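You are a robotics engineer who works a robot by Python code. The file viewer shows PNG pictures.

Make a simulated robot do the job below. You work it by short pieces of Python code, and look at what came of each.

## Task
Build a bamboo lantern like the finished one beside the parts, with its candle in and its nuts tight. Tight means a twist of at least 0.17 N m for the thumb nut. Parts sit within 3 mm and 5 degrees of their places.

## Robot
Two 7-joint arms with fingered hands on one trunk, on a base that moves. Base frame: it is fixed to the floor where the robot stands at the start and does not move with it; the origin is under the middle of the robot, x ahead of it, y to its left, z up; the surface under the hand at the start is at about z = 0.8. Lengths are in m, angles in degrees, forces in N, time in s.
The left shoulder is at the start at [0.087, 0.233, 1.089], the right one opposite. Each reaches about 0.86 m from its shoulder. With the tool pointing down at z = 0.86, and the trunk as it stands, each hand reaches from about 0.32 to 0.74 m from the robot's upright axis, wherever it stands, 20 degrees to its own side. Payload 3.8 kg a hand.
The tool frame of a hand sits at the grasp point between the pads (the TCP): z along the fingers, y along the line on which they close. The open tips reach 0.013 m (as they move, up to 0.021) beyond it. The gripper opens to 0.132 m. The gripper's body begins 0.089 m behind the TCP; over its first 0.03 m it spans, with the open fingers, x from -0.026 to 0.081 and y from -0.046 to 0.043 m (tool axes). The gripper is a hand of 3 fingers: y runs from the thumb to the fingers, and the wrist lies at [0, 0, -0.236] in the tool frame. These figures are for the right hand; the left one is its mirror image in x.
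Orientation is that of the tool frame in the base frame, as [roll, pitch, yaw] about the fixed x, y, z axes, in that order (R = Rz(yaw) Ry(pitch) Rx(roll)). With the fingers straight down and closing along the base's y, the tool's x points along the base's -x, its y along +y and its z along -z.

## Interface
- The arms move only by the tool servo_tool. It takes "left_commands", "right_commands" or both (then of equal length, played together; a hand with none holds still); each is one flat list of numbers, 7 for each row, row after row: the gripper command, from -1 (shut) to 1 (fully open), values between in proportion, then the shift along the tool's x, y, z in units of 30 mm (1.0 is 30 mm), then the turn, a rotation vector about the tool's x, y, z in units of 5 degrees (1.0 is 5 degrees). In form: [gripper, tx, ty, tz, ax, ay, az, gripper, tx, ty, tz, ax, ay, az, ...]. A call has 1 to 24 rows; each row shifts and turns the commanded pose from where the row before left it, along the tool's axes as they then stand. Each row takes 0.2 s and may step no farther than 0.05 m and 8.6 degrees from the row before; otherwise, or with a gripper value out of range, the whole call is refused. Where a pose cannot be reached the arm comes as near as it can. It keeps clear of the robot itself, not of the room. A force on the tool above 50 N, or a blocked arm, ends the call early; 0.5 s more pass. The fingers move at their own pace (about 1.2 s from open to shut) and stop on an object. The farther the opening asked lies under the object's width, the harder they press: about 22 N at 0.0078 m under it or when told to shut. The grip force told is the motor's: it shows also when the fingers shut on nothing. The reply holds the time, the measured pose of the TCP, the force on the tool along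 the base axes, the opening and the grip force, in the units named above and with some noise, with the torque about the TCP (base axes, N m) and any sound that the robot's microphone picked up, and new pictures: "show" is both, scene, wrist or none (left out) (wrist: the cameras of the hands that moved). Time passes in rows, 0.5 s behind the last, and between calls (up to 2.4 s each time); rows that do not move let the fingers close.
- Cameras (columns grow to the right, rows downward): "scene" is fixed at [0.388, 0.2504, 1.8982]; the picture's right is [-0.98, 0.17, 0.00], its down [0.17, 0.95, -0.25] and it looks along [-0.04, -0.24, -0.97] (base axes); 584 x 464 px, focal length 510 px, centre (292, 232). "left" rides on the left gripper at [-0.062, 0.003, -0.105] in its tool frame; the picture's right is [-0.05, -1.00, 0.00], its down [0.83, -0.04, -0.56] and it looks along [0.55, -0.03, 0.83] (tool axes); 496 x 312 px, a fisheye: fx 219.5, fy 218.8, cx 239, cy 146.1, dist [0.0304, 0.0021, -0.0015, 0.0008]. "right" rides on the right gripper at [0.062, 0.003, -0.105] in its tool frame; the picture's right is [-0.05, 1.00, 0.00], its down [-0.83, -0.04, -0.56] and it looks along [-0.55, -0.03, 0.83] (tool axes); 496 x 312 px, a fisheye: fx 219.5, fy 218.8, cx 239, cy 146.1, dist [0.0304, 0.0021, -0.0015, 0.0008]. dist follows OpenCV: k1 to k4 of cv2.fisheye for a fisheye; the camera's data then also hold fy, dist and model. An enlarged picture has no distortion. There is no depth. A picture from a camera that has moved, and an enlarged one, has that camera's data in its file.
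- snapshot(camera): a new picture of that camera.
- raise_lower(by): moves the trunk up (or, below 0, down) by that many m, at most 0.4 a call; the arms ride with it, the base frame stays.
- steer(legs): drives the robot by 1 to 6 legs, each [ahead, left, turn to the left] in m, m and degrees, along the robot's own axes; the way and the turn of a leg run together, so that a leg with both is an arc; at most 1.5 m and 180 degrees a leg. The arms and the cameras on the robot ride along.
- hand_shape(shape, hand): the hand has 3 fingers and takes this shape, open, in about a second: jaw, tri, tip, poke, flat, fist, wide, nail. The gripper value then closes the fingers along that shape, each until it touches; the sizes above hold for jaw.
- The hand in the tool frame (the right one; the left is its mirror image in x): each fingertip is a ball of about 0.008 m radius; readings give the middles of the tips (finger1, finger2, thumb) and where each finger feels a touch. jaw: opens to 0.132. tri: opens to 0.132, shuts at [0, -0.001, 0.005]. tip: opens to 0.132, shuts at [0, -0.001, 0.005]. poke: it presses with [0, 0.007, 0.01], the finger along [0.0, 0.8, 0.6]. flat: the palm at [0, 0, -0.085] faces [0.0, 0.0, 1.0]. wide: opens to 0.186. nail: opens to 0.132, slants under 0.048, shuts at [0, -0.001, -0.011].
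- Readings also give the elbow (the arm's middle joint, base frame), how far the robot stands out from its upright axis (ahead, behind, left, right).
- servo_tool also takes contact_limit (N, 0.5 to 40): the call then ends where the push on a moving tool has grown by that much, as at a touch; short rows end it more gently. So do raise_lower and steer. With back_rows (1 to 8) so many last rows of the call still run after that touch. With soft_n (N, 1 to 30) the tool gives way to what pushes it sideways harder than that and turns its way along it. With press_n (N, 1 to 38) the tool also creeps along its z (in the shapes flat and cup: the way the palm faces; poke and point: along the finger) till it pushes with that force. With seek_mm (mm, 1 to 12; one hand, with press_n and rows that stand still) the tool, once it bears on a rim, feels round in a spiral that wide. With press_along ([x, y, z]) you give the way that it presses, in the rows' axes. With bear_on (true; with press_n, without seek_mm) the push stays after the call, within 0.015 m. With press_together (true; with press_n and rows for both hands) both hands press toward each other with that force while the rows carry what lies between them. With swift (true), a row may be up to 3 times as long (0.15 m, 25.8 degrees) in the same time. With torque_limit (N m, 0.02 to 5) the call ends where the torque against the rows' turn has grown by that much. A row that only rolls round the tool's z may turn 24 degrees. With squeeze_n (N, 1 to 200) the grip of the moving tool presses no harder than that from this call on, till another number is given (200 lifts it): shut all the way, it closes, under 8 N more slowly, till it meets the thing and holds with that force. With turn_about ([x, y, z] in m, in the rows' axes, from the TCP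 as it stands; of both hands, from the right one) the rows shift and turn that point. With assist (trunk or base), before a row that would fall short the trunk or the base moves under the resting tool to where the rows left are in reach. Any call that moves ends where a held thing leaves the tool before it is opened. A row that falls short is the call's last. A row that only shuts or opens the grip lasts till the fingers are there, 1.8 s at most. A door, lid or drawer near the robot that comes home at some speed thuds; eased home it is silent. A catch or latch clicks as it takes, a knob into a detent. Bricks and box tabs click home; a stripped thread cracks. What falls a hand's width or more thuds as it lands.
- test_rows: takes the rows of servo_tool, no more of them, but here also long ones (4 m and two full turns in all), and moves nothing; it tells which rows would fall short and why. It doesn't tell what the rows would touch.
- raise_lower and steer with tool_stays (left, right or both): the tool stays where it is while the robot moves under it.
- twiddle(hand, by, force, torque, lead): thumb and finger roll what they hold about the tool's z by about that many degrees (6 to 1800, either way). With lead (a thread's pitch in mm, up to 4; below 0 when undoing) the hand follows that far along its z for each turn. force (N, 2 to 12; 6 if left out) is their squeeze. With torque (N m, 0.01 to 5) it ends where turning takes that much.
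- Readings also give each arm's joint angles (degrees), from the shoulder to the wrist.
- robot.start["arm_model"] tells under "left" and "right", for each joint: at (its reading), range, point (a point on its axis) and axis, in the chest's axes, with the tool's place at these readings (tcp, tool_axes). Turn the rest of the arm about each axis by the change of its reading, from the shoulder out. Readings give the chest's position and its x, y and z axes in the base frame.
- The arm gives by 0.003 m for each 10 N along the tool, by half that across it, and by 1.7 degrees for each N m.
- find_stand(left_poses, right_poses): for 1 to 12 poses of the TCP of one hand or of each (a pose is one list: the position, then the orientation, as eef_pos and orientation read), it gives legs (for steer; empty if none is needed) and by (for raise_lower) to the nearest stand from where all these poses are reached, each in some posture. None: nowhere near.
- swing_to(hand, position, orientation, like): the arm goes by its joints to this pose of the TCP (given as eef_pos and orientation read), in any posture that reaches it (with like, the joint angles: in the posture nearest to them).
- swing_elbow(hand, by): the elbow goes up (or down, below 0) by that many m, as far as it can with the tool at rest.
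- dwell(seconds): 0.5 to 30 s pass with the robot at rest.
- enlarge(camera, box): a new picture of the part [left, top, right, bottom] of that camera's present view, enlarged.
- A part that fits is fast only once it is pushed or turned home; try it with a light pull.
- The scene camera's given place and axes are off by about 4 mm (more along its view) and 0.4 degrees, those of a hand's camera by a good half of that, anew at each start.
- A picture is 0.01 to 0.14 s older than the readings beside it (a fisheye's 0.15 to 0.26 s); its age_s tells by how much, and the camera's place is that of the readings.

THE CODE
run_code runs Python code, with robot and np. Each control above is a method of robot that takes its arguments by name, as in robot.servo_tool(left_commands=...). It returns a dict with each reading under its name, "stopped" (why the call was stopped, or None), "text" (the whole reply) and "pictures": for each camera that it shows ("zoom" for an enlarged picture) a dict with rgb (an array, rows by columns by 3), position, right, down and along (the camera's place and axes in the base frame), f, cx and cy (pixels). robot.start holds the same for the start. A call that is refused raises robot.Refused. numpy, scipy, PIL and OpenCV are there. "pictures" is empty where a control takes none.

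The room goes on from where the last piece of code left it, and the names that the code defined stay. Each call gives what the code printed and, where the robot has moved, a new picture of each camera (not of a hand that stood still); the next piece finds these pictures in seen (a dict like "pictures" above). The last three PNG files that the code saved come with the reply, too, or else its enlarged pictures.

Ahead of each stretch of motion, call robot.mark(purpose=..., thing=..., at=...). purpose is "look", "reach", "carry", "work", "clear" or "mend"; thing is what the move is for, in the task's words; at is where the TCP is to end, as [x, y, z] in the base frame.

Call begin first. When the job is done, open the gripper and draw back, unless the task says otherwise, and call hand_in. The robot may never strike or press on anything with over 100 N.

Request:
begin()

```text
The code runs in /workdir/runs/start0.
clock: 0.0
left_eef_pos: [0.3625, 0.08, 1.1232]
left_orientation: [180.0, 0.0, -179.9]
left_ft_force: [-0.3, 0.4, -0.3]
left_torque: [0.01, 0.06, -0.01]
left_gripper_width: 0.132
left_finger_force: 0.0
left_shape: jaw
left_fingertips: [[-0.0121, 0.0737, 0.0049], [0.0124, 0.0737, 0.005], [0.0006, -0.0749, 0.0039]]
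left_joint angles: [136.1, 56.6, -55.2, 107.2, -54.9, 111.8, 2.6]
left_elbow: [0.3504, 0.3518, 1.2302]
right_eef_pos: [0.3781, -0.2233, 1.0328]
right_orientation: [-180.0, -0.1, -180.0]
right_ft_force: [1.4, 0.7, -0.1]
right_torque: [-0.02, 0.0, -0.04]
right_gripper_width: 0.1322
right_finger_force: 0.1
right_shape: jaw
right_fingertips: [[0.0121, 0.0739, 0.0049], [-0.0121, 0.0735, 0.0048], [0.0001, -0.0747, 0.0037]]
right_joint angles: [17.9, 146.7, 26.8, 116.8, -37.0, 74.3, 132.9]
right_elbow: [0.1526, -0.4101, 1.3283]
trunk travel left (down, up): [-0.375, 0.107]
robot x, y, heading: [0.0008, 0.0007, -0.3]
stands out: [0.451, 0.28, 0.419, 0.485]
chest position: [0.0406, 0.001, 1.0735]
chest axes: [[0.8929, 0.0, -0.4503], [0.0, 1.0, 0.0], [0.4503, 0.0, 0.8929]]
at 0 s; pictures: scene, right, left
```

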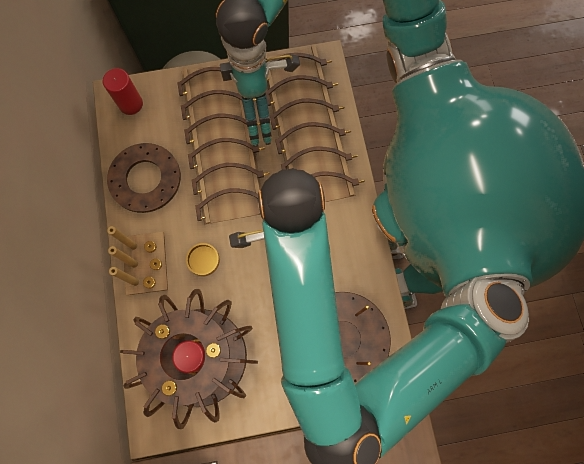

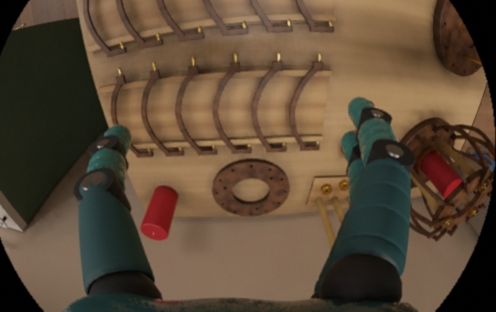

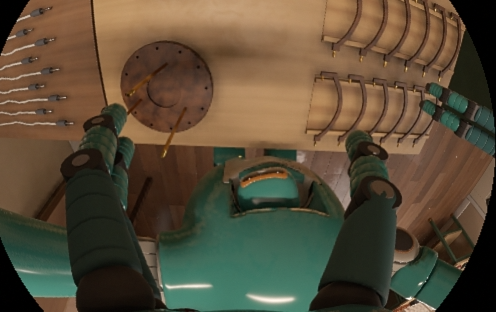

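```python
import json, pickle
from PIL import Image
print(robot.start.keys())
print(robot.start['text'] if 'text' in robot.start else '')
print(json.dumps(robot.start['arm_model'],default=str))
for k,v in robot.start['pictures'].items():
    print(k,{a:(b if a!='rgb' else b.shape) for a,b in v.items()})
def save(p,name):
    Image.fromarray(np.asarray(p['rgb']).astype(np.uint8)).save(name)
r=robot.enlarge(camera='scene',box=[110,280,270,440]); save(r['pictures']['zoom'],'a.png'); print({a:(b if a!='rgb' else b.shape) for a,b in r['pictures']['zoom'].items()})
r=robot.enlarge(camera='scene',box=[95,200,235,310]); save(r['pictures']['zoom'],'b.png')
r=robot.enlarge(camera='scene',box=[170,40,370,230]); save(r['pictures']['zoom'],'c.png')
```

```text
dict_keys(['stopped', 'text', 'clock', 'left_eef_pos', 'left_orientation', 'left_ft_force', 'left_torque', 'left_gripper_width', 'left_finger_force', 'left_shape', 'left_fingertips', 'left_joint angles', 'left_elbow', 'right_eef_pos', 'right_orientation', 'right_ft_force', 'right_torque', 'right_gripper_width', 'right_finger_force', 'right_shape', 'right_fingertips', 'right_joint angles', 'right_elbow', 'trunk travel left (down, up)', 'robot x, y, heading', 'stands out', 'chest position', 'chest axes', 'pictures', 'arm_model'])
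clock: 0.0
left_eef_pos: [0.3625, 0.08, 1.1232]
left_orientation: [180.0, 0.0, -179.9]
left_ft_force: [-0.3, 0.4, -0.3]
left_torque: [0.01, 0.06, -0.01]
left_gripper_width: 0.132
left_finger_force: 0.0
left_shape: jaw
left_fingertips: [[-0.0121, 0.0737, 0.0049], [0.0124, 0.0737, 0.005], [0.0006, -0.0749, 0.0039]]
left_joint angles: [136.1, 56.6, -55.2, 107.2, -54.9, 111.8, 2.6]
left_elbow: [0.3504, 0.3518, 1.2302]
right_eef_pos: [0.3781, -0.2233, 1.0328]
right_orientation: [-180.0, -0.1, -180.0]
right_ft_force: [1.4, 0.7, -0.1]
right_torque: [-0.02, 0.0, -0.04]
right_gripper_width: 0.1322
right_finger_force: 0.1
right_shape: jaw
right_fingertips: [[0.0121, 0.0739, 0.0049], [-0.0121, 0.0735, 0.0048], [0.0001, -0.0747, 0.0037]]
right_joint angles: [17.9, 146.7, 26.8, 116.8, -37.0, 74.3, 132.9]
right_elbow: [0.1526, -0.4101, 1.3283]
trunk travel left (down, up): [-0.375, 0.107]
robot x, y, heading: [0.0008, 0.0007, -0.3]
stands out: [0.451, 0.28, 0.419, 0.485]
chest position: [0.0406, 0.001, 1.0735]
chest axes: [[0.8929, 0.0, -0.4503], [0.0, 1.0, 0.0], [0.4503, 0.0, 0.8929]]
{"left": {"at": [136.05, 56.64, -55.2, 107.18, -54.88, 111.78, 2.6], "range": [[-66.0, 170.0], [-23.0, 147.0], [-147.0, 147.0], [2.0, 144.0], [-164.0, 164.0], [-115.0, 115.0], [-172.0, 172.0]], "point": [[0.02, 0.1739, 0.0], [0.0342, 0.2325, 0.0335], [0.086, 0.2754, 0.103], [0.2055, 0.3506, 0.2816], [0.2007, 0.2675, 0.3365], [0.1592, 0.0799, 0.3998], [0.184, 0.0798, 0.3507]], "axis": [[0.0, -0.9553, -0.2955], [-0.72, -0.2051, 0.663], [-0.5358, -0.4428, -0.7189], [0.8429, -0.3298, -0.4252], [0.2049, 0.9274, -0.313], [0.8918, -0.0452, 0.4501], [-0.4505, 0.0007, 0.8928]], "slides": [false, false, false, false, false, false, false], "tcp": [0.2657, 0.0797, 0.1888], "tool_axes": [[-0.8928, -0.0002, -0.4505],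 [0.0002, 1.0, -0.0007], [0.4505, -0.0007, -0.8928]]}, "right": {"at": [17.85, 146.67, 26.8, 116.78, -37.04, 74.34, 132.95], "range": [[-66.0, 170.0], [-23.0, 147.0], [-147.0, 147.0], [2.0, 144.0], [-164.0, 164.0], [-115.0, 115.0], [-172.0, 172.0]], "point": [[0.02, -0.1739, 0.0], [0.0263, -0.2426, 0.0009], [0.0074, -0.2966, 0.0789], [-0.0146, -0.4093, 0.2755], [0.0617, -0.3556, 0.3107], [0.2137, -0.2229, 0.3262], [0.2384, -0.2228, 0.2771]], "axis": [[0.0, -0.9553, 0.2955], [-0.9518, -0.0906, -0.2929], [-0.1949, -0.5585, 0.8063], [-0.6404, 0.6951, 0.3266], [0.7511, 0.6557, 0.077], [-0.608, 0.7323, -0.3067], [0.4507, 0.0003, -0.8927]], "slides": [false, false, false, false, false, false, false], "tcp": [0.3202, -0.2228, 0.1153], "tool_axes": [[-0.8927, 0.0006, -0.4507], [0.0004, 1.0, 0.0005], [0.4507, 0.0003, -0.8927]]}}
scene {'position': array([0.388 , 0.2504, 1.8982]), 'right': array([-0.9846,  0.1747,  0.    ]), 'down': array([ 0.1693,  0.9541, -0.247 ]), 'along': array([-0.0432, -0.2432, -0.969 ]), 'f': 510.0, 'cx': 292.0, 'cy': 232.0, 'age_s': 0.036, 'rgb': (464, 584, 3)}
right {'position': array([ 0.3172, -0.2199,  1.1372]), 'right': array([5.180e-02, 9.986e-01, 3.000e-04]), 'down': array([ 0.8302, -0.0432,  0.5559]), 'along': array([ 0.5551, -0.0285, -0.8313]), 'f': 219.5, 'cx': 239.0, 'cy': 146.1, 'fy': 218.8, 'dist': array([ 0.0304,  0.0021, -0.0015,  0.0008]), 'model': 'fisheye', 'age_s': 0.168, 'rgb': (312, 496, 3)}
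left {'position': array([0.425 , 0.0853, 1.2282]), 'right': array([ 0.0522, -0.9986,  0.0011]), 'down': array([-0.8312, -0.0429,  0.5542]), 'along': array([-0.5534, -0.0299, -0.8324]), 'f': 219.5, 'cx': 239.0, 'cy': 146.1, 'fy': 218.8, 'dist': array([ 0.0304,  0.0021, -0.0015,  0.0008]), 'model': 'fisheye', 'age_s': 0.217, 'rgb': (312, 496, 3)}
{'position': array([0.388 , 0.2504, 1.8982]), 'right': array([-0.9846,  0.1747,  0.    ]), 'down': array([ 0.1693,  0.9541, -0.247 ]), 'along': array([-0.0432, -0.2432, -0.969 ]), 'f': 1479.0, 'cx': 587.8, 'cy': -139.2, 'age_s': 0.036, 'rgb': (464, 584, 3)}
at 0 s; pictures: a.png, b.png, c.png
```

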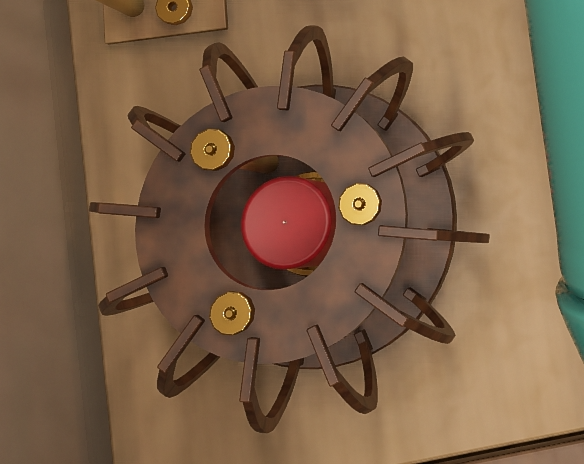

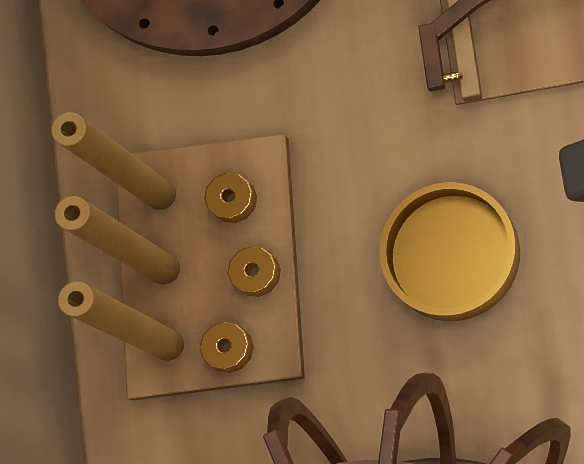

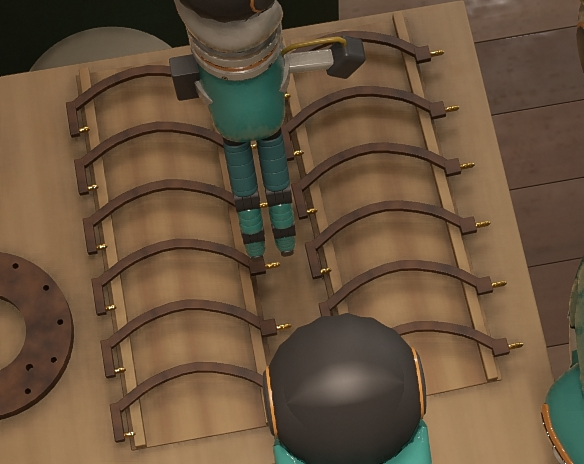

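```python
r=robot.enlarge(camera='scene',box=[100,130,190,220]); save(r['pictures']['zoom'],'a.png')
r=robot.enlarge(camera='right',box=[390,100,496,250]); save(r['pictures']['zoom'],'b.png')
r=robot.enlarge(camera='left',box=[100,30,230,170]); save(r['pictures']['zoom'],'c.png')
```

```text
at 0 s; pictures: a.png, b.png, c.png
```

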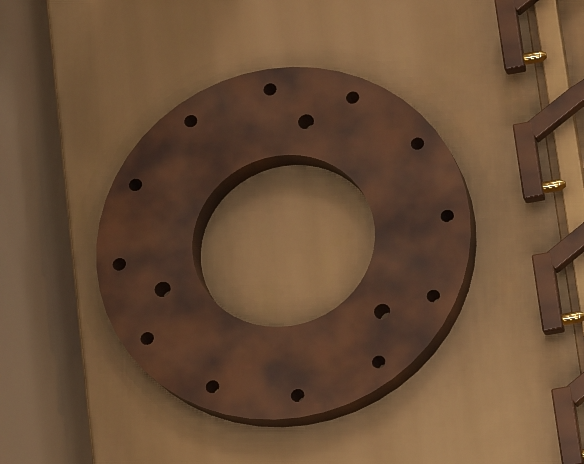

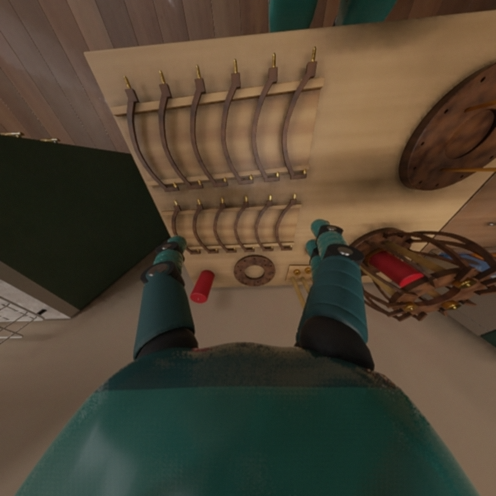

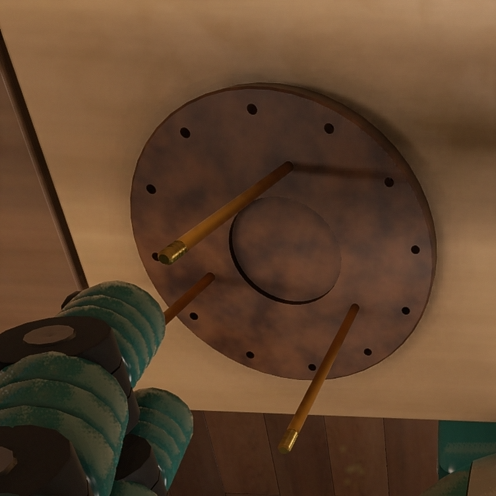

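```python
r=robot.enlarge(camera='right',box=[220,40,350,170]); save(r['pictures']['zoom'],'a.png')
r=robot.enlarge(camera='right',box=[200,140,380,270]); save(r['pictures']['zoom'],'b.png')
r=robot.enlarge(camera='left',box=[290,50,420,160]); save(r['pictures']['zoom'],'c.png')
```

```text
at 0 s; pictures: a.png, b.png, c.png
```

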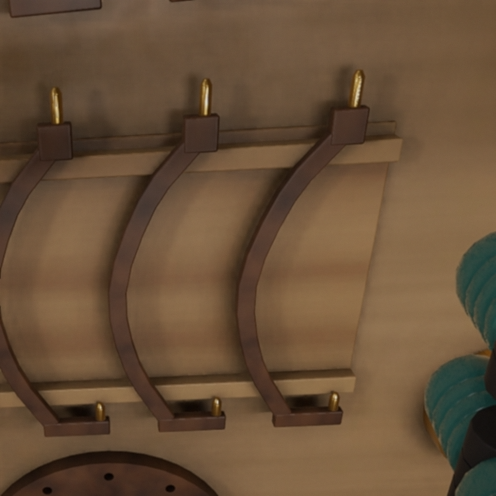

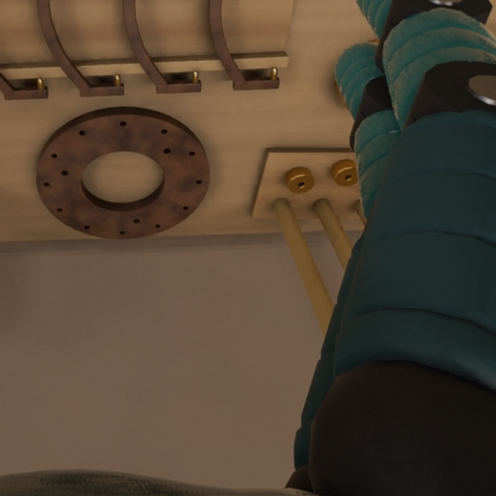

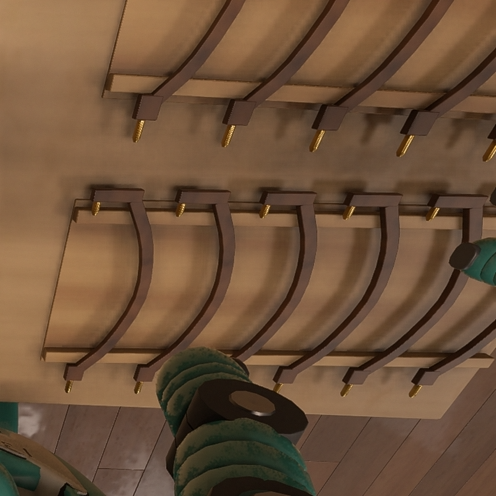

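```python
r=robot.enlarge(camera='right',box=[395,110,480,200]); save(r['pictures']['zoom'],'a.png')
r=robot.enlarge(camera='right',box=[400,150,490,245]); save(r['pictures']['zoom'],'b.png')
r=robot.enlarge(camera='scene',box=[145,315,235,395]); save(r['pictures']['zoom'],'c.png')
```

```text
at 0 s; pictures: a.png, b.png, c.png
```

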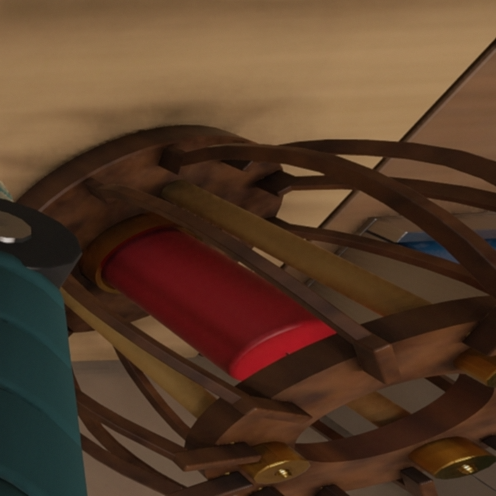

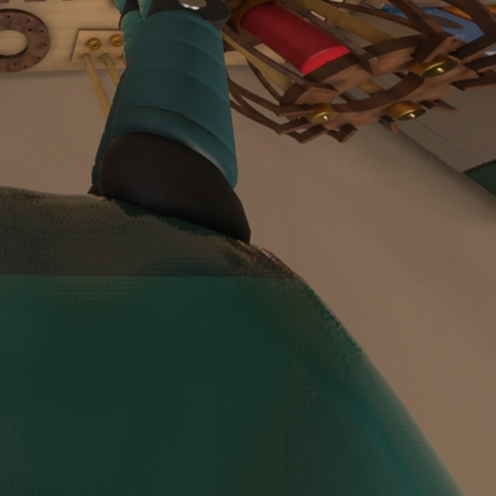

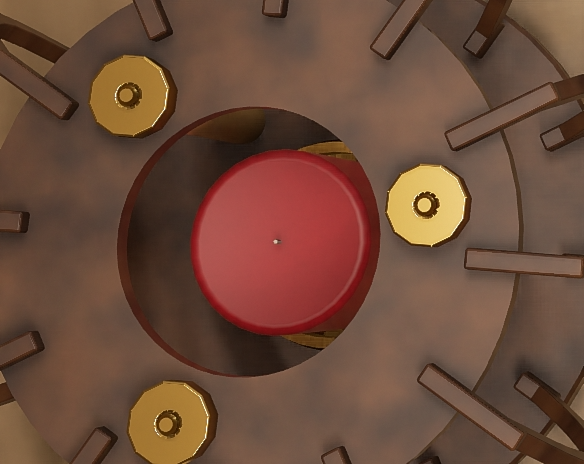

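```python
import cv2, os
from scipy.spatial.transform import Rotation as Rot
from scipy.optimize import least_squares
from PIL import ImageDraw
np.set_printoptions(precision=4,suppress=True,linewidth=160)
PICS={}
def zoom(cam,box,name):
    r=robot.enlarge(camera=cam,box=[int(b) for b in box]); p=r['pictures']['zoom']; PICS[name]=p; save(p,name+'.png'); return p
def ray(p,u,v):
    x=(u-p['cx'])/p['f']; y=(v-p['cy'])/p.get('fy',p['f'])
    if p.get('model')=='fisheye':
        td=np.hypot(x,y); k=p['dist']; th=td
        for _ in range(20):
            th=td/(1+k[0]*th**2+k[1]*th**4+k[2]*th**6+k[3]*th**8)
        s=np.sin(th)/max(td,1e-9); d=np.array([x*s,y*s,np.cos(th)])
    else: d=np.array([x,y,1.0])
    d=d[0]*np.array(p['right'])+d[1]*np.array(p['down'])+d[2]*np.array(p['along'])
    return np.array(p['position'],float),d/np.linalg.norm(d)
def proj(p,X):
    X=np.atleast_2d(np.array(X,float))-np.array(p['position'])
    a=X@np.array(p['right']); b=X@np.array(p['down']); c=X@np.array(p['along'])
    if p.get('model')=='fisheye':
        r=np.hypot(a,b); th=np.arctan2(r,c); k=p['dist']
        td=th*(1+k[0]*th**2+k[1]*th**4+k[2]*th**6+k[3]*th**8); x=a/np.maximum(r,1e-9)*td; y=b/np.maximum(r,1e-9)*td
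    else: x=a/c; y=b/c
    return np.stack([p['cx']+p['f']*x,p['cy']+p.get('fy',p['f'])*y],1)
def onz(p,u,v,z):
    o,d=ray(p,u,v); return o+d*(z-o[2])/d[2]
def tri(obs):
    A=np.zeros((3,3)); b=np.zeros(3); rs=[]
    for p,u,v in obs:
        o,d=ray(p,u,v); M=np.eye(3)-np.outer(d,d); A+=M; b+=M@o; rs.append((o,M))
    X=np.linalg.solve(A,b); return X,[round(float(np.linalg.norm(M@(X-o))),4) for o,M in rs]
S0=robot.start['pictures']
p=zoom('scene',[100,130,190,220],'s_ring')
p=zoom('right',[208,150,298,222],'r_ring')
p=zoom('left',[110,30,225,165],'l_base')
for n in PICS: print(n,{a:(b if a!='rgb' else b.shape) for a,b in PICS[n].items()})
print(os.getcwd())
```

```text
s_ring {'position': array([0.388 , 0.2504, 1.8982]), 'right': array([-0.9846,  0.1747,  0.    ]), 'down': array([ 0.1693,  0.9541, -0.247 ]), 'along': array([-0.0432, -0.2432, -0.969 ]), 'f': 2629.2, 'cx': 1049.9, 'cy': 525.9, 'age_s': 0.036, 'rgb': (464, 584, 3)}
r_ring {'position': array([ 0.3172, -0.2199,  1.1372]), 'right': array([0.0518, 0.9986, 0.0003]), 'down': array([ 0.8302, -0.0432,  0.5559]), 'along': array([ 0.5551, -0.0285, -0.8313]), 'f': 1144.3, 'cx': 168.9, 'cy': 26.9, 'age_s': 0.168, 'rgb': (496, 496, 3)}
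l_base {'position': array([0.425 , 0.0853, 1.2282]), 'right': array([ 0.0522, -0.9986,  0.0011]), 'down': array([-0.8312, -0.0429,  0.5542]), 'along': array([-0.5534, -0.0299, -0.8324]), 'f': 656.3, 'cx': 508.4, 'cy': 432.2, 'age_s': 0.217, 'rgb': (496, 496, 3)}
/workdir/runs/start0
at 0 s; pictures: s_ring.png, r_ring.png, l_base.png
```

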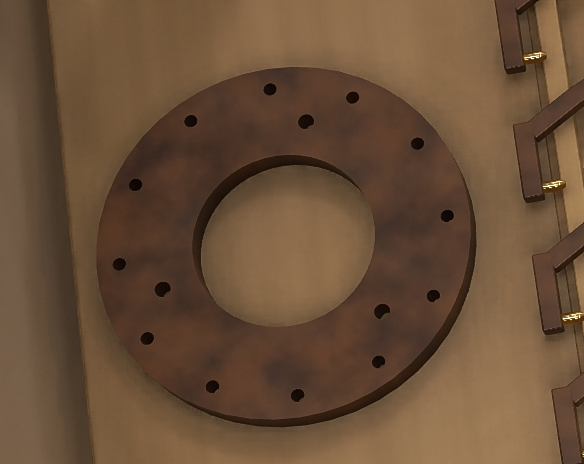

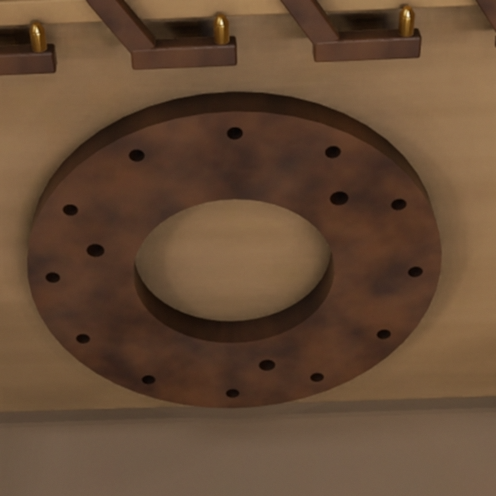

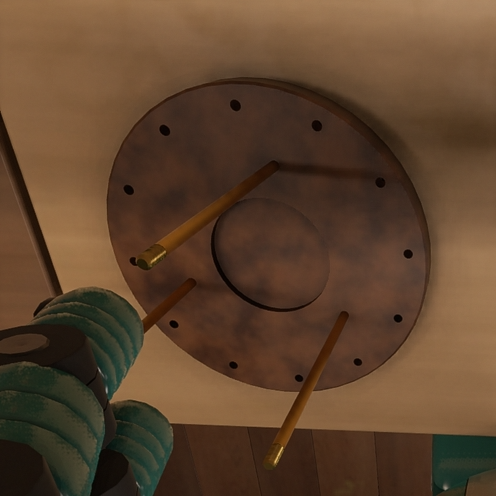

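```python
def blob(p,u,v,r=9,dark=True):
    g=np.asarray(p['rgb']).astype(float).sum(2); u=int(round(u)); v=int(round(v))
    w=g[v-r:v+r+1,u-r:u+r+1]
    edge=np.median(np.concatenate([w[0],w[-1],w[:,0],w[:,-1]]))
    ex=w.min() if dark else w.max()
    m=(w<(edge+ex)/2) if dark else (w>(edge+ex)/2)
    n,lab=cv2.connectedComponents(m.astype(np.uint8))
    ys,xs=np.nonzero(m); i=np.argmin((ys-r)**2+(xs-r)**2); m=lab==lab[ys[i],xs[i]]
    ys,xs=np.nonzero(m); return xs.mean()+u-r, ys.mean()+v-r, np.sqrt(m.sum()/np.pi)*2
s=PICS['s_ring']; rr=PICS['r_ring']
for a,b in [((306,121),(95,250)),((163,289),(267,365)),((382,311),(339,198))]:
    A=blob(s,*a,12); B=blob(rr,*b,13); print(A,B,tri([(s,*A[:2]),(rr,*B[:2])]))
sh=[(270,89),(352,97),(417,143),(447,215),(433,295),(378,361),(297,395),(212,386),(147,338),(119,264),(135,185),(190,121)]
rh=[(52,277),(70,209),(136,155),(234,132),(333,151),(398,204),(415,271),(383,334),(316,377),(232,393),(148,380),(82,338)]
P=[]
for a,b in zip(sh,rh):
    A=blob(s,*a,10); B=blob(rr,*b,11); X,e=tri([(s,*A[:2]),(rr,*B[:2])]); P.append(X); print(X,e,A[2])
P=np.array(P); c=P.mean(0); print(c,np.linalg.norm(P-c,axis=1))
p=zoom('scene',[320,285,410,385],'s_base')
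p=zoom('right',[425,0,496,80],'r_base')
p=zoom('scene',[90,55,170,125],'s_candle')
```

```text
(np.float64(305.3157894736842), np.float64(121.05263157894737), np.float64(14.755472278097805)) (np.float64(94.96363636363637), np.float64(249.86060606060607), np.float64(14.494292838262302)) (array([ 0.6327, -0.2631,  0.8157]), [0.0022, 0.0022])
(np.float64(161.87790697674419), np.float64(288.4651162790698), np.float64(14.798554040663838)) (np.float64(266.54330708661416), np.float64(364.5275590551181), np.float64(12.716187407449045)) (array([ 0.703 , -0.1966,  0.815 ]), [0.0027, 0.0027])
(np.float64(381.06875), np.float64(310.2125), np.float64(14.27299292922217)) (np.float64(338.7837837837838), np.float64(197.85405405405405), np.float64(15.347615963921077)) (array([ 0.6103, -0.1695,  0.8154]), [0.0025, 0.0025])
[ 0.6466 -0.2811  0.8158] [0.0022, 0.0022] 12.205286835384658
[ 0.611  -0.2706  0.8159] [0.0022, 0.0022] 12.514330345744634
[ 0.5855 -0.2439  0.8158] [0.0023, 0.0023] 12.565098628628435
[ 0.5768 -0.208   0.8157] [0.0025, 0.0025] 12.463355264843006
[ 0.5875 -0.1725  0.8153] [0.0026, 0.0026] 12.412170838050638
[ 0.6146 -0.1469  0.8151] [0.0028, 0.0028] 12.360774464742066
[ 0.6507 -0.1381  0.815 ] [0.0029, 0.0029] 12.666024736934256
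[ 0.6863 -0.1485  0.815 ] [0.003, 0.003] 12.865501965161373
[ 0.7118 -0.1754  0.8149] [0.003, 0.003] 12.865501965161373
[ 0.7204 -0.2114  0.815 ] [0.0028, 0.0028] 12.766152972845846
[ 0.7099 -0.247   0.8152] [0.0026, 0.0026] 12.6156626101008
[ 0.6829 -0.2725  0.8154] [0.0023, 0.0023] 12.514330345744634
[ 0.6487 -0.2096  0.8153] [0.0715 0.0717 0.0718 0.0718 0.0715 0.0714 0.0716 0.0718 0.0718 0.0718 0.0717 0.0716]
at 0 s; pictures: s_base.png, r_base.png, s_candle.png
```

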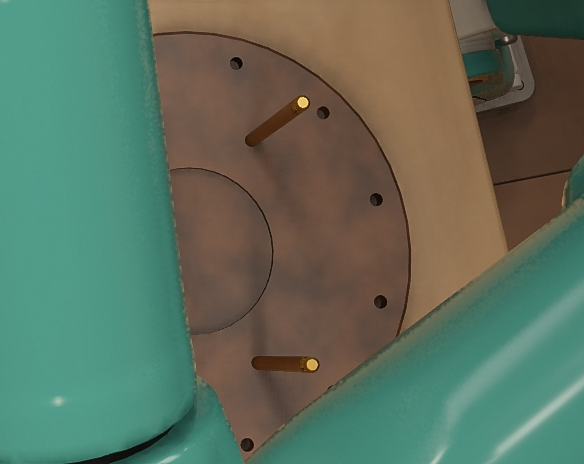

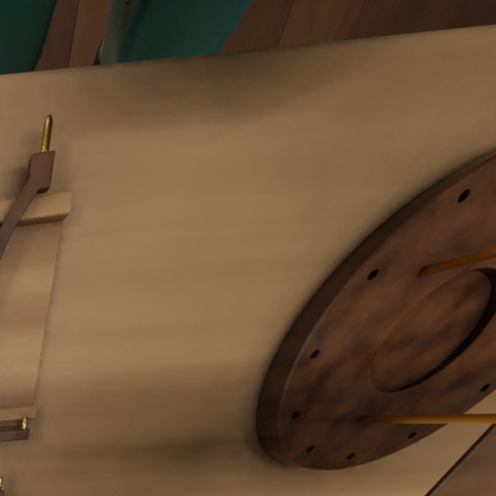

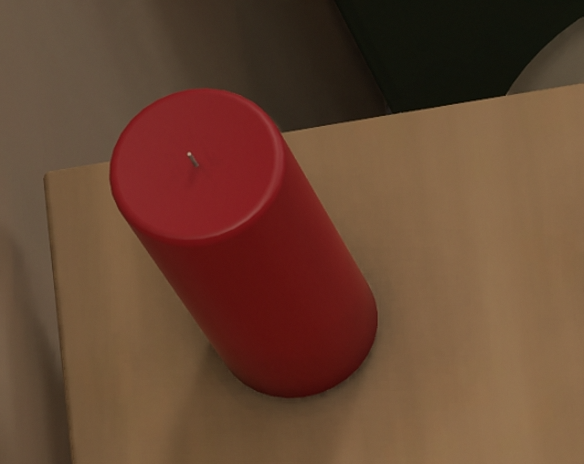

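```python
sb=PICS['s_base']; lb=PICS['l_base']
# rods tips
print('rod tip 1',tri([(sb,302,102),(lb,269,465)]))
print('rod foot 1',tri([(sb,251,141),(lb,344,315)]))
print('rod tip 2 (scene)',[onz(sb,312,365,z) for z in (0.97,1.0)])
print('rod foot 2',tri([(sb,256,363),(lb,191,282)]))
lh=[(164,130),(235,104),(316,125),(380,182),(408,254),(397,318),(357,361),(298,378),(233,365),(174,324),(128,189)]
for z in (0.815,):
    Q=np.array([onz(lb,*blob(lb,*a,8)[:2],z) for a in lh]); print(Q)
shh=[(236,63),(322,112),(376,199),(380,301),(247,444)]
print(np.array([onz(sb,*blob(sb,*a,10)[:2],0.815) for a in shh]))
print('rod3 foot',onz(lb,275,164,0.815))
p=zoom('scene',[100,215,175,300],'s_rack')
p=zoom('scene',[178,235,228,285],'s_cup')
p=zoom('right',[295,165,360,265],'r_rack')
```

```text
rod tip 1 (array([0.2417, 0.1822, 0.9898]), [0.002, 0.002])
rod foot 1 (array([0.2413, 0.1827, 0.8232]), [0.0025, 0.0025])
rod tip 2 (scene) [array([0.2543, 0.277 , 0.97  ]), array([0.2586, 0.2761, 1.    ])]
rod foot 2 (array([0.2601, 0.2775, 0.827 ]), [0.0028, 0.0028])
[[0.3498 0.2802 0.815 ]
 [0.3651 0.2371 0.815 ]
 [0.357  0.1921 0.815 ]
 [0.3273 0.1573 0.815 ]
 [0.2843 0.1419 0.815 ]
 [0.2393 0.1504 0.815 ]
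 [0.2045 0.18   0.815 ]
 [0.1893 0.223  0.815 ]
 [0.1975 0.2682 0.815 ]
 [0.2271 0.3029 0.815 ]
 [0.3151 0.3099 0.815 ]]
[[0.2372 0.1439 0.815 ]
 [0.2031 0.173  0.815 ]
 [0.1881 0.2154 0.815 ]
 [0.1962 0.2599 0.815 ]
 [0.2674 0.3095 0.815 ]]
rod3 foot [0.3344 0.219  0.815 ]
at 0 s; pictures: s_rack.png, s_cup.png, r_rack.png
```

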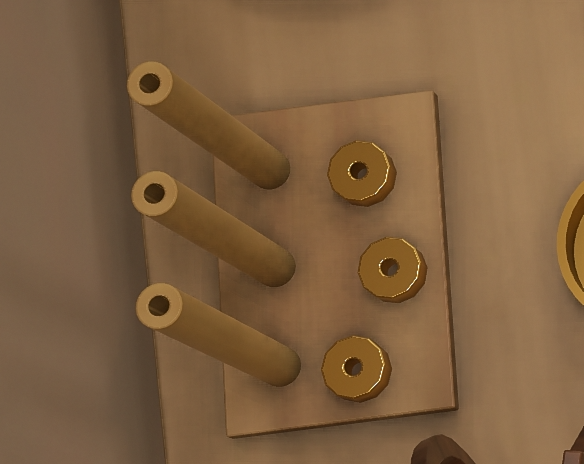

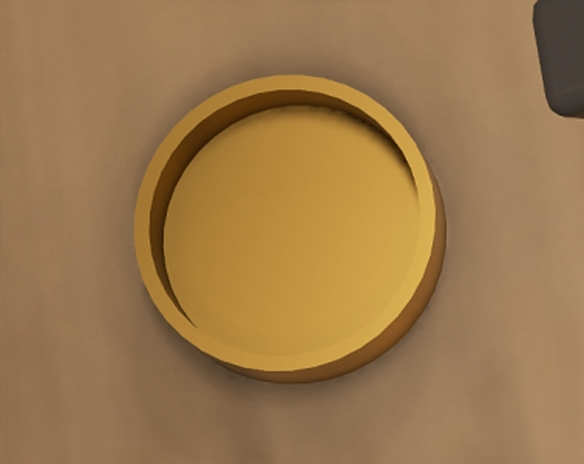

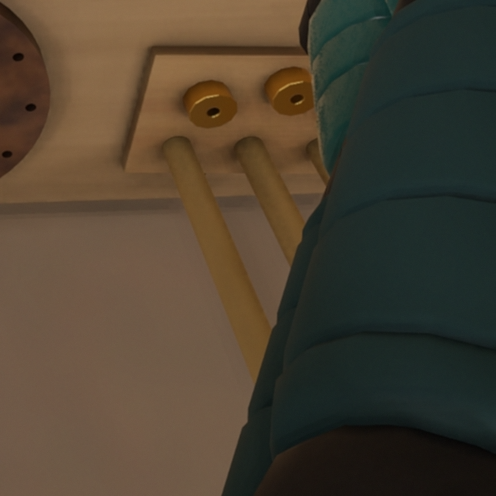

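```python
sr=PICS['s_rack']; rk=PICS['r_rack']
def vert(p,b,t,z0):
    B=onz(p,*b,z0); o,d=ray(p,*t); s=((B[:2]-o[:2])@d[:2])/(d[:2]@d[:2]); T=o+s*d; return B,T
print('nut1',tri([(sr,358,170),(rk,212,112)]))
print('nut2',tri([(sr,389,267),(rk,296,99)]))
print('board corner',tri([(sr,433,93),(rk,153,53)]))
for b,t in [((270,168),(149,83)),((275,267),(154,193)),((281,365),(159,305))]:
    print(vert(sr,b,t,0.806))
print('sleeve dia',np.linalg.norm(onz(sr,127,83,0.95)-onz(sr,172,83,0.95)),'bore',np.linalg.norm(onz(sr,139,83,0.95)-onz(sr,160,83,0.95)))
for a in [(358,170),(389,267),(353,366)]: print('nut',onz(sr,*a,0.818))
print('nut dia',np.linalg.norm(onz(sr,328,170,0.818)-onz(sr,389,170,0.818)),'bore',np.linalg.norm(onz(sr,348,170,0.818)-onz(sr,368,170,0.818)))
sc=PICS['s_cup']
print('cup',onz(sc,285,222,0.82),np.linalg.norm(onz(sc,134,222,0.82)-onz(sc,436,222,0.82)),np.linalg.norm(onz(sc,150,222,0.82)-onz(sc,421,222,0.82)))
sc=PICS['s_candle']
print('candle',vert(sc,(297,322),(196,165),0.8),np.linalg.norm(onz(sc,110,165,0.9)-onz(sc,284,165,0.9)))
print('ring dia',np.linalg.norm(onz(s,97,250,0.815)-onz(s,471,235,0.815)),np.linalg.norm(onz(s,192,245,0.815)-onz(s,375,237,0.815)))
print('recess',np.linalg.norm(onz(lb,211,245,0.817)-onz(lb,330,265,0.817)))
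sc=S0['scene']
for a in [(96,81),(341,41),(133,460),(410,345),(412,420)]: print('table',onz(sc,*a,0.8))
p=zoom('scene',[115,285,265,435],'s_model')
p=zoom('scene',[170,130,270,230],'s_ribA')
p=zoom('right',[270,45,345,165],'r_rib')
```

```text
nut1 (array([ 0.6515, -0.0453,  0.8215]), [0.0036, 0.0036])
nut2 (array([ 0.644 , -0.0041,  0.8216]), [0.0037, 0.0037])
board corner (array([ 0.6217, -0.0757,  0.8075]), [0.0037, 0.0037])
(array([ 0.6874, -0.0538,  0.806 ]), array([ 0.6881, -0.0531,  0.9458]))
(array([ 0.6894, -0.0131,  0.806 ]), array([ 0.6897, -0.0128,  0.9465]))
(array([0.691 , 0.0266, 0.806 ]), array([0.6915, 0.0272, 0.9467]))
sleeve dia 0.015831266070272236 bore 0.007387924166126999
nut [ 0.6497 -0.0435  0.818 ]
nut [ 0.6419 -0.0023  0.818 ]
nut [0.66   0.0343 0.818 ]
nut dia 0.024254271654212914 bore 0.00795222021449603
cup [0.5406 0.0049 0.82  ] 0.0700598460438771 0.0628682724433467
candle (array([ 0.6611, -0.402 ,  0.8   ]), array([ 0.6618, -0.4017,  0.9057])) 0.057384512551208675
ring dia 0.16315004977324726 0.07983346260982187
recess 0.07440418487546475
table [ 0.7375 -0.4763  0.8   ]
table [ 0.1359 -0.481   0.8   ]
table [0.7334 0.3815 0.8   ]
table [0.1375 0.2596 0.8   ]
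table [0.1679 0.4054 0.8   ]
at 0 s; pictures: s_model.png, s_ribA.png, r_rib.png
```

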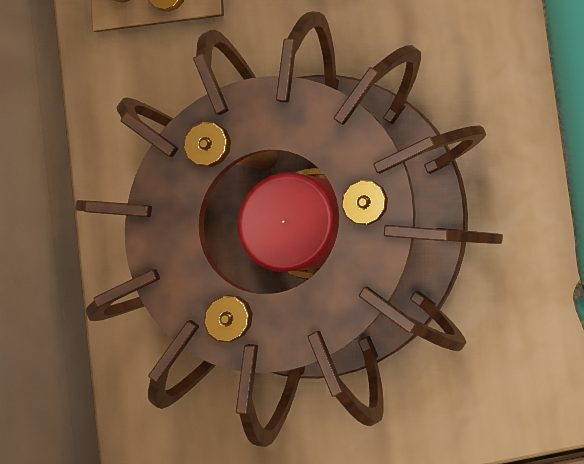

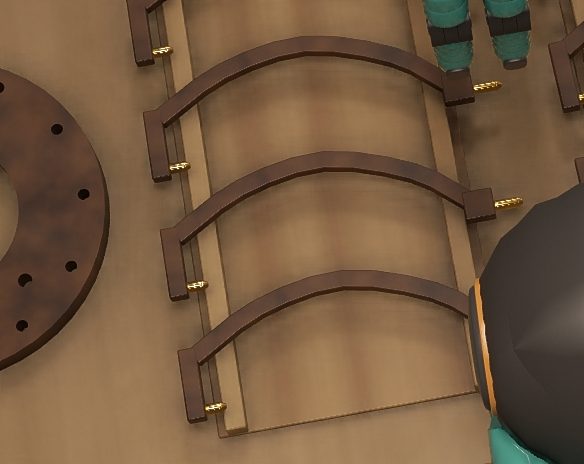

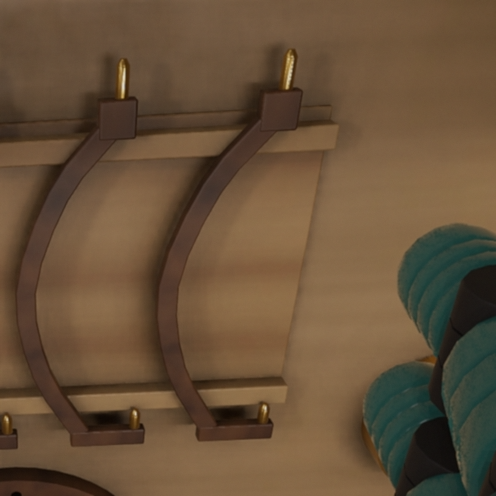

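```python
p=zoom('scene',[205,30,315,155],'s_rhand')
p=zoom('left',[410,60,496,170],'l_rhand')
for i in range(6):
    r=robot.snapshot(camera='right'); print(list(r.keys()) if i==0 else '', r.get('right_eef_pos'), r['pictures']['right']['position'], r['pictures']['right']['along'])
print(r['text'])
p=zoom('right',[60,100,200,300],'r_thumb')
```

```text
['stopped', 'text', 'taken', 'pictures'] None [ 0.3172 -0.2199  1.1372] [ 0.5551 -0.0285 -0.8313]
 None [ 0.3172 -0.2199  1.1372] [ 0.5551 -0.0285 -0.8313]
 None [ 0.3172 -0.2199  1.1372] [ 0.5551 -0.0285 -0.8313]
 None [ 0.3172 -0.2199  1.1372] [ 0.5551 -0.0285 -0.8313]
 None [ 0.3172 -0.2199  1.1372] [ 0.5551 -0.0285 -0.8313]
 None [ 0.3172 -0.2199  1.1372] [ 0.5551 -0.0285 -0.8313]
taken
at 0 s; pictures: s_rhand.png, l_rhand.png, r_thumb.png
```

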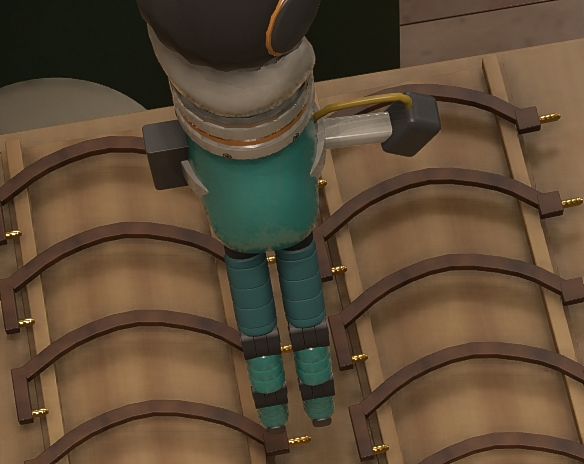

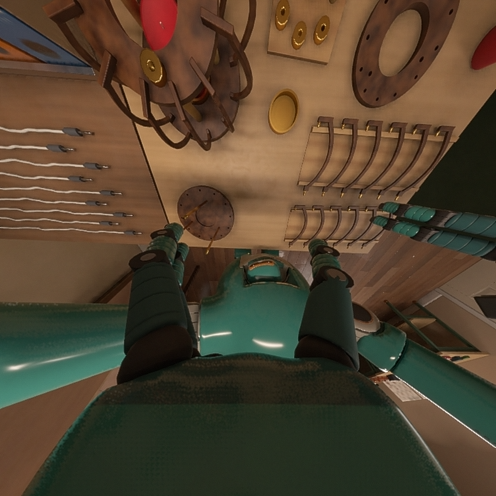

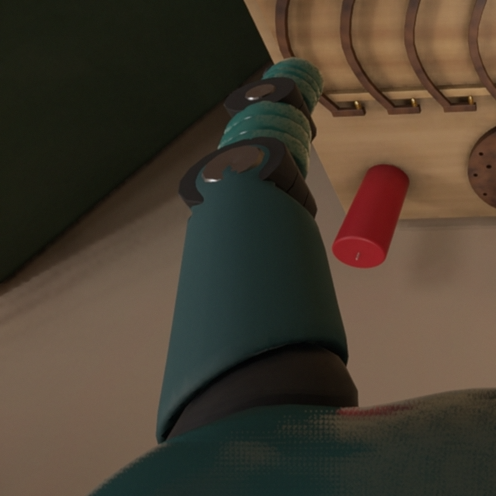

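```python
import time
AM=robot.start['arm_model']
def RPY(o): return Rot.from_euler('xyz',o,degrees=True).as_matrix()
def toRPY(R): return Rot.from_matrix(R).as_euler('xyz',degrees=True)
def Rz(a): return Rot.from_euler('z',a,degrees=True).as_matrix()
def Rx(a): return Rot.from_euler('x',a,degrees=True).as_matrix()
def Ry(a): return Rot.from_euler('y',a,degrees=True).as_matrix()
def down(xaz):  # tool z down, tool x toward azimuth xaz
    x=np.array([np.cos(np.radians(xaz)),np.sin(np.radians(xaz)),0]); z=np.array([0,0,-1.]); return np.stack([x,np.cross(z,x),z],1)
def pose(p,R): return [float(a) for a in list(p)+list(toRPY(R))]
def fk(h,q,cp,cA,pts=False):
    m=AM[h]; R=np.eye(3); t=np.zeros(3); P=[]
    for i in range(7):
        a=np.array(m['axis'][i]); a/=np.linalg.norm(a); p=np.array(m['point'][i])
        P.append(R@p+t)
        Ri=Rot.from_rotvec(a*np.radians(q[i]-m['at'][i])).as_matrix()
        t=t+R@(p-Ri@p); R=R@Ri
    C=np.array(cA).T
    T=C@(R@np.array(m['tcp'])+t)+cp; Rt=C@R@np.array(m['tool_axes']).T
    if pts: return T,Rt,np.array([C@p+cp for p in P])
    return T,Rt
st=robot.start
for h in ('left','right'):
    T,R,P=fk(h,st[h+'_joint angles'],np.array(st['chest position']),st['chest axes'],True); print(T,toRPY(R)); print(P)
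tests={'L cup':('left',[[0.54,0.005,0.815],down(180)]),'L lant low':('left',[[0.278,0.228,0.83],down(0)]),'R lant low':('right',[[0.278,0.228,0.83],down(180)]),
'R lant hi':('right',[[0.278,0.228,1.13],down(180)]),'R candle':('right',[[0.661,-0.402,0.89],down(180)]),'R ring':('right',[[0.59,-0.21,0.81],down(90)]),
'R sleeve':('right',[[0.69,0.03,0.93],down(90)]),'L sleeve':('left',[[0.69,-0.05,0.93],down(90)]),'R nut':('right',[[0.66,0.034,0.815],down(180)]),'L nut':('left',[[0.65,-0.043,0.815],down(180)]),
'L rod':('left',[[0.241,0.183,0.99],down(0)]),'R rod':('right',[[0.26,0.277,0.99],down(180)])}
for k,(h,(p,R)) in tests.items():
    r=robot.find_stand(**{h+'_poses':[pose(p,R)]}); print(k,r['text'])
```

```text
[0.3627 0.0805 1.1226] [-179.997     0.0784  179.9521]
[[0.0585 0.1749 1.0645]
 [0.0862 0.2335 1.088 ]
 [0.1638 0.2763 1.1268]
 [0.3509 0.3513 1.2326]
 [0.3712 0.2682 1.2838]
 [0.3624 0.0806 1.3589]
 [0.3625 0.0805 1.3039]]
[ 0.3784 -0.2215  1.0324] [ 179.9597    0.0653 -179.9649]
[[ 0.0585 -0.1729  1.0645]
 [ 0.0645 -0.2416  1.0625]
 [ 0.0827 -0.2956  1.1407]
 [ 0.1515 -0.4082  1.3262]
 [ 0.2354 -0.3544  1.3233]
 [ 0.3781 -0.2217  1.2687]
 [ 0.3781 -0.2216  1.2138]]
L cup legs: []
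by: -0.1
L lant low legs: []
by: 0.1
R lant low legs: [[0.0, 0.0, 15.0]]
by: 0.0
R lant hi legs: [[0.0, 0.0, 30.0]]
by: 0.1
R candle legs: [[0.0, -0.15, 0.0], [0.0, 0.0, 30.0]]
by: 0.0
R ring legs: [[0.0, 0.0, 15.0]]
by: 0.0
R sleeve legs: [[0.0, 0.0, 60.0]]
by: 0.0
L sleeve legs: [[0.0, 0.0, -60.0]]
by: 0.0
R nut legs: [[0.0, 0.0, 60.0]]
by: 0.0
L nut legs: [[0.0, 0.0, -30.0]]
by: 0.0
L rod legs: []
by: 0.0
R rod legs: [[0.0, 0.0, 30.0]]
by: 0.1
at 0 s; pictures: scene
```

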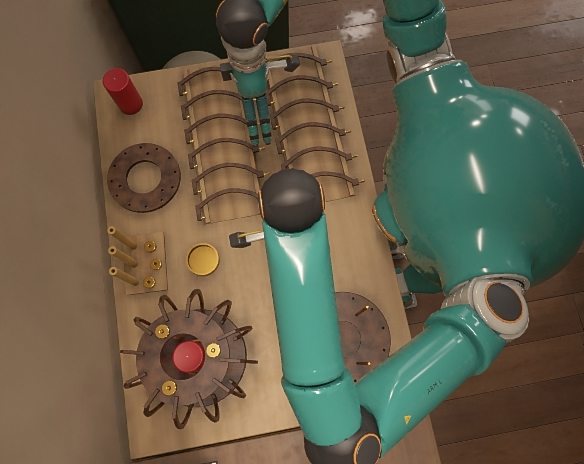

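```python
def rodr(a,t):
    K=np.array([[0,-a[2],a[1]],[a[2],0,-a[0]],[-a[1],a[0],0]]); return np.eye(3)+np.sin(t)*K+(1-np.cos(t))*K@K
AX={h:np.array([np.array(a)/np.linalg.norm(a) for a in AM[h]['axis']]) for h in AM}
PT={h:np.array(AM[h]['point']) for h in AM}; RG={h:np.array(AM[h]['range']) for h in AM}; AT={h:np.array(AM[h]['at']) for h in AM}
def fkj(h,q):
    R=np.eye(3); t=np.zeros(3); P=[];A=[]
    for i in range(7):
        P.append(R@PT[h][i]+t); A.append(R@AX[h][i]); Ri=rodr(AX[h][i],np.radians(q[i]-AT[h][i]))
        t=t+R@(PT[h][i]-Ri@PT[h][i]); R=R@Ri
    T=R@np.array(AM[h]['tcp'])+t; Rt=R@np.array(AM[h]['tool_axes']).T
    P=np.array(P);A=np.array(A); J=np.vstack([np.cross(A,T-P).T,A.T*0.3]); return T,Rt,P,J
def ik(h,p,R,cp,cA,q0,it=80,mg=3):
    C=np.array(cA).T; pl=C.T@(np.array(p)-cp); Rl=C.T@R; q=np.array(q0,float); lo=RG[h][:,0]+mg; hi=RG[h][:,1]-mg
    for _ in range(it):
        T,Rt,P,J=fkj(h,q); e=np.r_[pl-T,0.3*Rot.from_matrix(Rl@Rt.T).as_rotvec()]
        if np.linalg.norm(e)<3e-4: break
        w=np.ones(7)
        for _2 in range(2):
            Jw=J*w; dq=np.degrees(Jw.T@np.linalg.solve(Jw@Jw.T+1e-4*np.eye(6),e))*w
            bad=((q+dq<lo)&(q<=lo+1e-6))|((q+dq>hi)&(q>=hi-1e-6))
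            if not bad.any(): break
            w[bad]=0
        dq*=min(1,20/np.abs(dq).max()); q=np.clip(q+dq,lo,hi)
    return q,np.linalg.norm(e),P@C.T+cp
rng=np.random.default_rng(0)
def iks(h,p,R,cp,cA,n=25):
    out=[]
    for i in range(n):
        q,e,P=ik(h,p,R,cp,cA,rng.uniform(RG[h][:,0],RG[h][:,1]))
        if e<1e-3: out.append((q,P))
    return out
CP0=np.array(st['chest position']); CA0=np.array(st['chest axes'])
for h in AM:
    P=PT[h]; print(h,np.linalg.norm(P[3]-P[1]),np.linalg.norm(P[5]-P[3]))
for k,(h,(p,R)) in tests.items():
    o=iks(h,p,R,CP0,CA0); print(k,len(o))
    for q,P in o[:3]: print('    ',q.round(0),P[3].round(2))
def cur(h,r): return np.array(r[h+'_eef_pos']),RPY(r[h+'_orientation'])
def onerow(p0,R0,p1,R1,g=1):
    return [g]+list(R0.T@(np.array(p1)-p0)/0.03)+list(np.degrees(Rot.from_matrix(R0.T@R1).as_rotvec())/5)
for k,(h,(p,R)) in tests.items():
    r=robot.test_rows(**{h+'_commands':[float(a) for a in onerow(*cur(h,st),p,R)]}); print(k,'::',r['text'])
```

```text
left 0.3237976374218935 0.2989873241460247
right 0.3238315302746167 0.29905909115089613
L cup 8
     [  94.   27.  -48.   81. -114.  107.  -25.] [0.39 0.25 0.97]
     [  92.   25.  -44.   81. -117.  110.  -26.] [0.39 0.25 0.96]
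     [  91.   24.  -42.   81. -119.  111.  -27.] [0.39 0.25 0.96]
L lant low 0
R lant low 7
     [ 148.   -1.  -99.   85.  -60.   61. -165.] [ 0.32 -0.04  1.2 ]
     [ 105.   -8.  -61.   84.   69. -107.   18.] [ 0.34 -0.05  0.99]
     [ 151.   -1. -102.   85.  -56.   58. -168.] [ 0.31 -0.03  1.21]
code11:24: RuntimeWarning: divide by zero encountered in scalar divide
  dq*=min(1,20/np.abs(dq).max()); q=np.clip(q+dq,lo,hi)
R lant hi 2
     [ 152.    2.  -53.   59.  110. -112.   11.] [ 0.3  -0.04  1.25]
     [167.   8. -80.  60. 136. -97.   1.] [ 0.26 -0.06  1.31]
R candle 13
     [ 130.   57. -134.   42.  139.  -77.  -92.] [ 0.37 -0.37  1.17]
     [133.  31. 144.  42.  46.  78.  58.] [ 0.4  -0.26  1.17]
     [105.  60. -60.  42.  83. -98. -84.] [ 0.36 -0.4   1.09]
R ring 10
     [  85.   50.  -40.   82. -111.  104. -137.] [ 0.36 -0.39  0.98]
     [ 99. -16.  67.  83. 119. 110. 146.] [ 0.34 -0.07  0.96]
     [ 142.   -4.  144.   82. -112.  -64.  -37.] [ 0.36 -0.07  1.17]
R sleeve 0
L sleeve 0
R nut 0
L nut 0
L rod 0
R rod 13
     [143.  -6. -64.  65. 104. -98.  15.] [ 0.31 -0.01  1.18]
     [ 146.   -5.  -67.   65.  -72.   95. -166.] [ 0.31 -0.02  1.19]
     [ 141.   -8.  -60.   65.   99. -101.   16.] [ 0.31 -0.01  1.17]
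L cup :: every row is in reach
left fingertips at the last pose, as now bent (base frame): [[0.553, 0.078, 0.81], [0.529, 0.078, 0.81], [0.541, -0.071, 0.811]]
L lant low :: left hand would fall short: row 1 (row 1: joint 4, 6 at its end (1 is at the shoulder); short by 0.114 m and 60.0 degrees; the last pose is in reach with the trunk moved by 0.05 m; with assist the robot looks for a place from which the rows are in reach)
left fingertips at the last pose, as now bent (base frame): [[0.267, 0.154, 0.825], [0.291, 0.154, 0.825], [0.279, 0.303, 0.826]]
R lant low :: right hand would fall short: row 1 (row 1: joint 2 at its end (1 is at the shoulder); short by 0.388 m and 0.0 degrees; another posture of the arm reaches the last pose; with assist the robot looks for a place from which the rows are in reach)
right fingertips at the last pose, as now bent (base frame): [[0.268, 0.303, 0.825], [0.292, 0.303, 0.825], [0.279, 0.154, 0.826]]
R lant hi :: right hand would fall short: row 1 (row 1: joint 2 at its end (1 is at the shoulder); short by 0.365 m and 0.0 degrees; no clear posture reaches the last pose from here; it does with the base 0.141 m ahead and 0.141 to the left; with assist the robot looks for a place from which the rows are in reach)
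right fingertips at the last pose, as now bent (base frame): [[0.267, 0.303, 1.125], [0.291, 0.303, 1.125], [0.279, 0.154, 1.126]]
R candle :: right hand would fall short: row 1 (row 1: joint 2 at its end (1 is at the shoulder); short by 0.084 m and 0.0 degrees; another posture of the arm reaches the last pose; with assist the robot looks for a place from which the rows are in reach)
right fingertips at the last pose, as now bent (base frame): [[0.65, -0.328, 0.886], [0.674, -0.328, 0.886], [0.662, -0.477, 0.887]]
R ring :: right hand would fall short: row 1 (row 1: joint 2, 7 at its end (1 is at the shoulder); short by 0.181 m and 53.0 degrees; another posture of the arm reaches the last pose; with assist the robot looks for a place from which the rows are in reach)
right fingertips at the last pose, as now bent (base frame): [[0.665, -0.198, 0.806], [0.665, -0.222, 0.806], [0.516, -0.209, 0.807]]
R sleeve :: right hand would fall short: row 1 (row 1: joint 2, 7 at its end (1 is at the shoulder); short by 0.317 m and 69.0 degrees; no clear posture reaches the last pose from here; it does with the base 0.1 m ahead and 0.0 to the left; it does with the tool turned by [21.0, -21.0, 0.0] degrees about the base axes; with assist the robot looks for a place from which the rows are in reach)
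right fingertips at the last pose, as now bent (base frame): [[0.765, 0.042, 0.926], [0.765, 0.018, 0.926], [0.616, 0.03, 0.927]]
L sleeve :: left hand would fall short: row 1 (row 1: the arm is stretched; short by 0.061 m and 13.0 degrees; no clear posture reaches the last pose from here; it does with the base 0.071 m ahead and -0.071 to the left; it does with the tool turned by [0.0, -30.0, 0.0] degrees about the base axes; with assist the robot looks for a place from which the rows are in reach)
left fingertips at the last pose, as now bent (base frame): [[0.765, -0.063, 0.925], [0.765, -0.039, 0.925], [0.616, -0.051, 0.926]]
R nut :: right hand would fall short: row 1 (row 1: joint 2 at its end (1 is at the shoulder); short by 0.331 m and 0.0 degrees; the last pose is in reach with the trunk moved by -0.05 m; with assist the robot looks for a place from which the rows are in reach)
right fingertips at the last pose, as now bent (base frame): [[0.649, 0.108, 0.811], [0.673, 0.108, 0.811], [0.661, -0.041, 0.812]]
L nut :: left hand would fall short: row 1 (row 1: the arm is stretched; short by 0.008 m and 0.0 degrees; the last pose is in reach with the trunk moved by -0.05 m; with assist the robot looks for a place from which the rows are in reach)
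left fingertips at the last pose, as now bent (base frame): [[0.663, 0.03, 0.81], [0.639, 0.03, 0.81], [0.651, -0.119, 0.811]]
L rod :: left hand would fall short: row 1 (row 1: joint 4, 7 at its end (1 is at the shoulder); short by 0.032 m and 26.0 degrees; another posture of the arm reaches the last pose; with assist the robot looks for a place from which the rows are in reach)
left fingertips at the last pose, as now bent (base frame): [[0.23, 0.109, 0.985], [0.254, 0.109, 0.985], [0.242, 0.258, 0.986]]
R rod :: right hand would fall short: row 1 (row 1: joint 2 at its end (1 is at the shoulder); short by 0.407 m and 0.0 degrees; the last pose is in reach with the trunk moved by 0.1 m; with assist the robot looks for a place from which the rows are in reach)
right fingertips at the last pose, as now bent (base frame): [[0.249, 0.352, 0.985], [0.273, 0.352, 0.985], [0.261, 0.203, 0.986]]
at 0 s; pictures: scene
```

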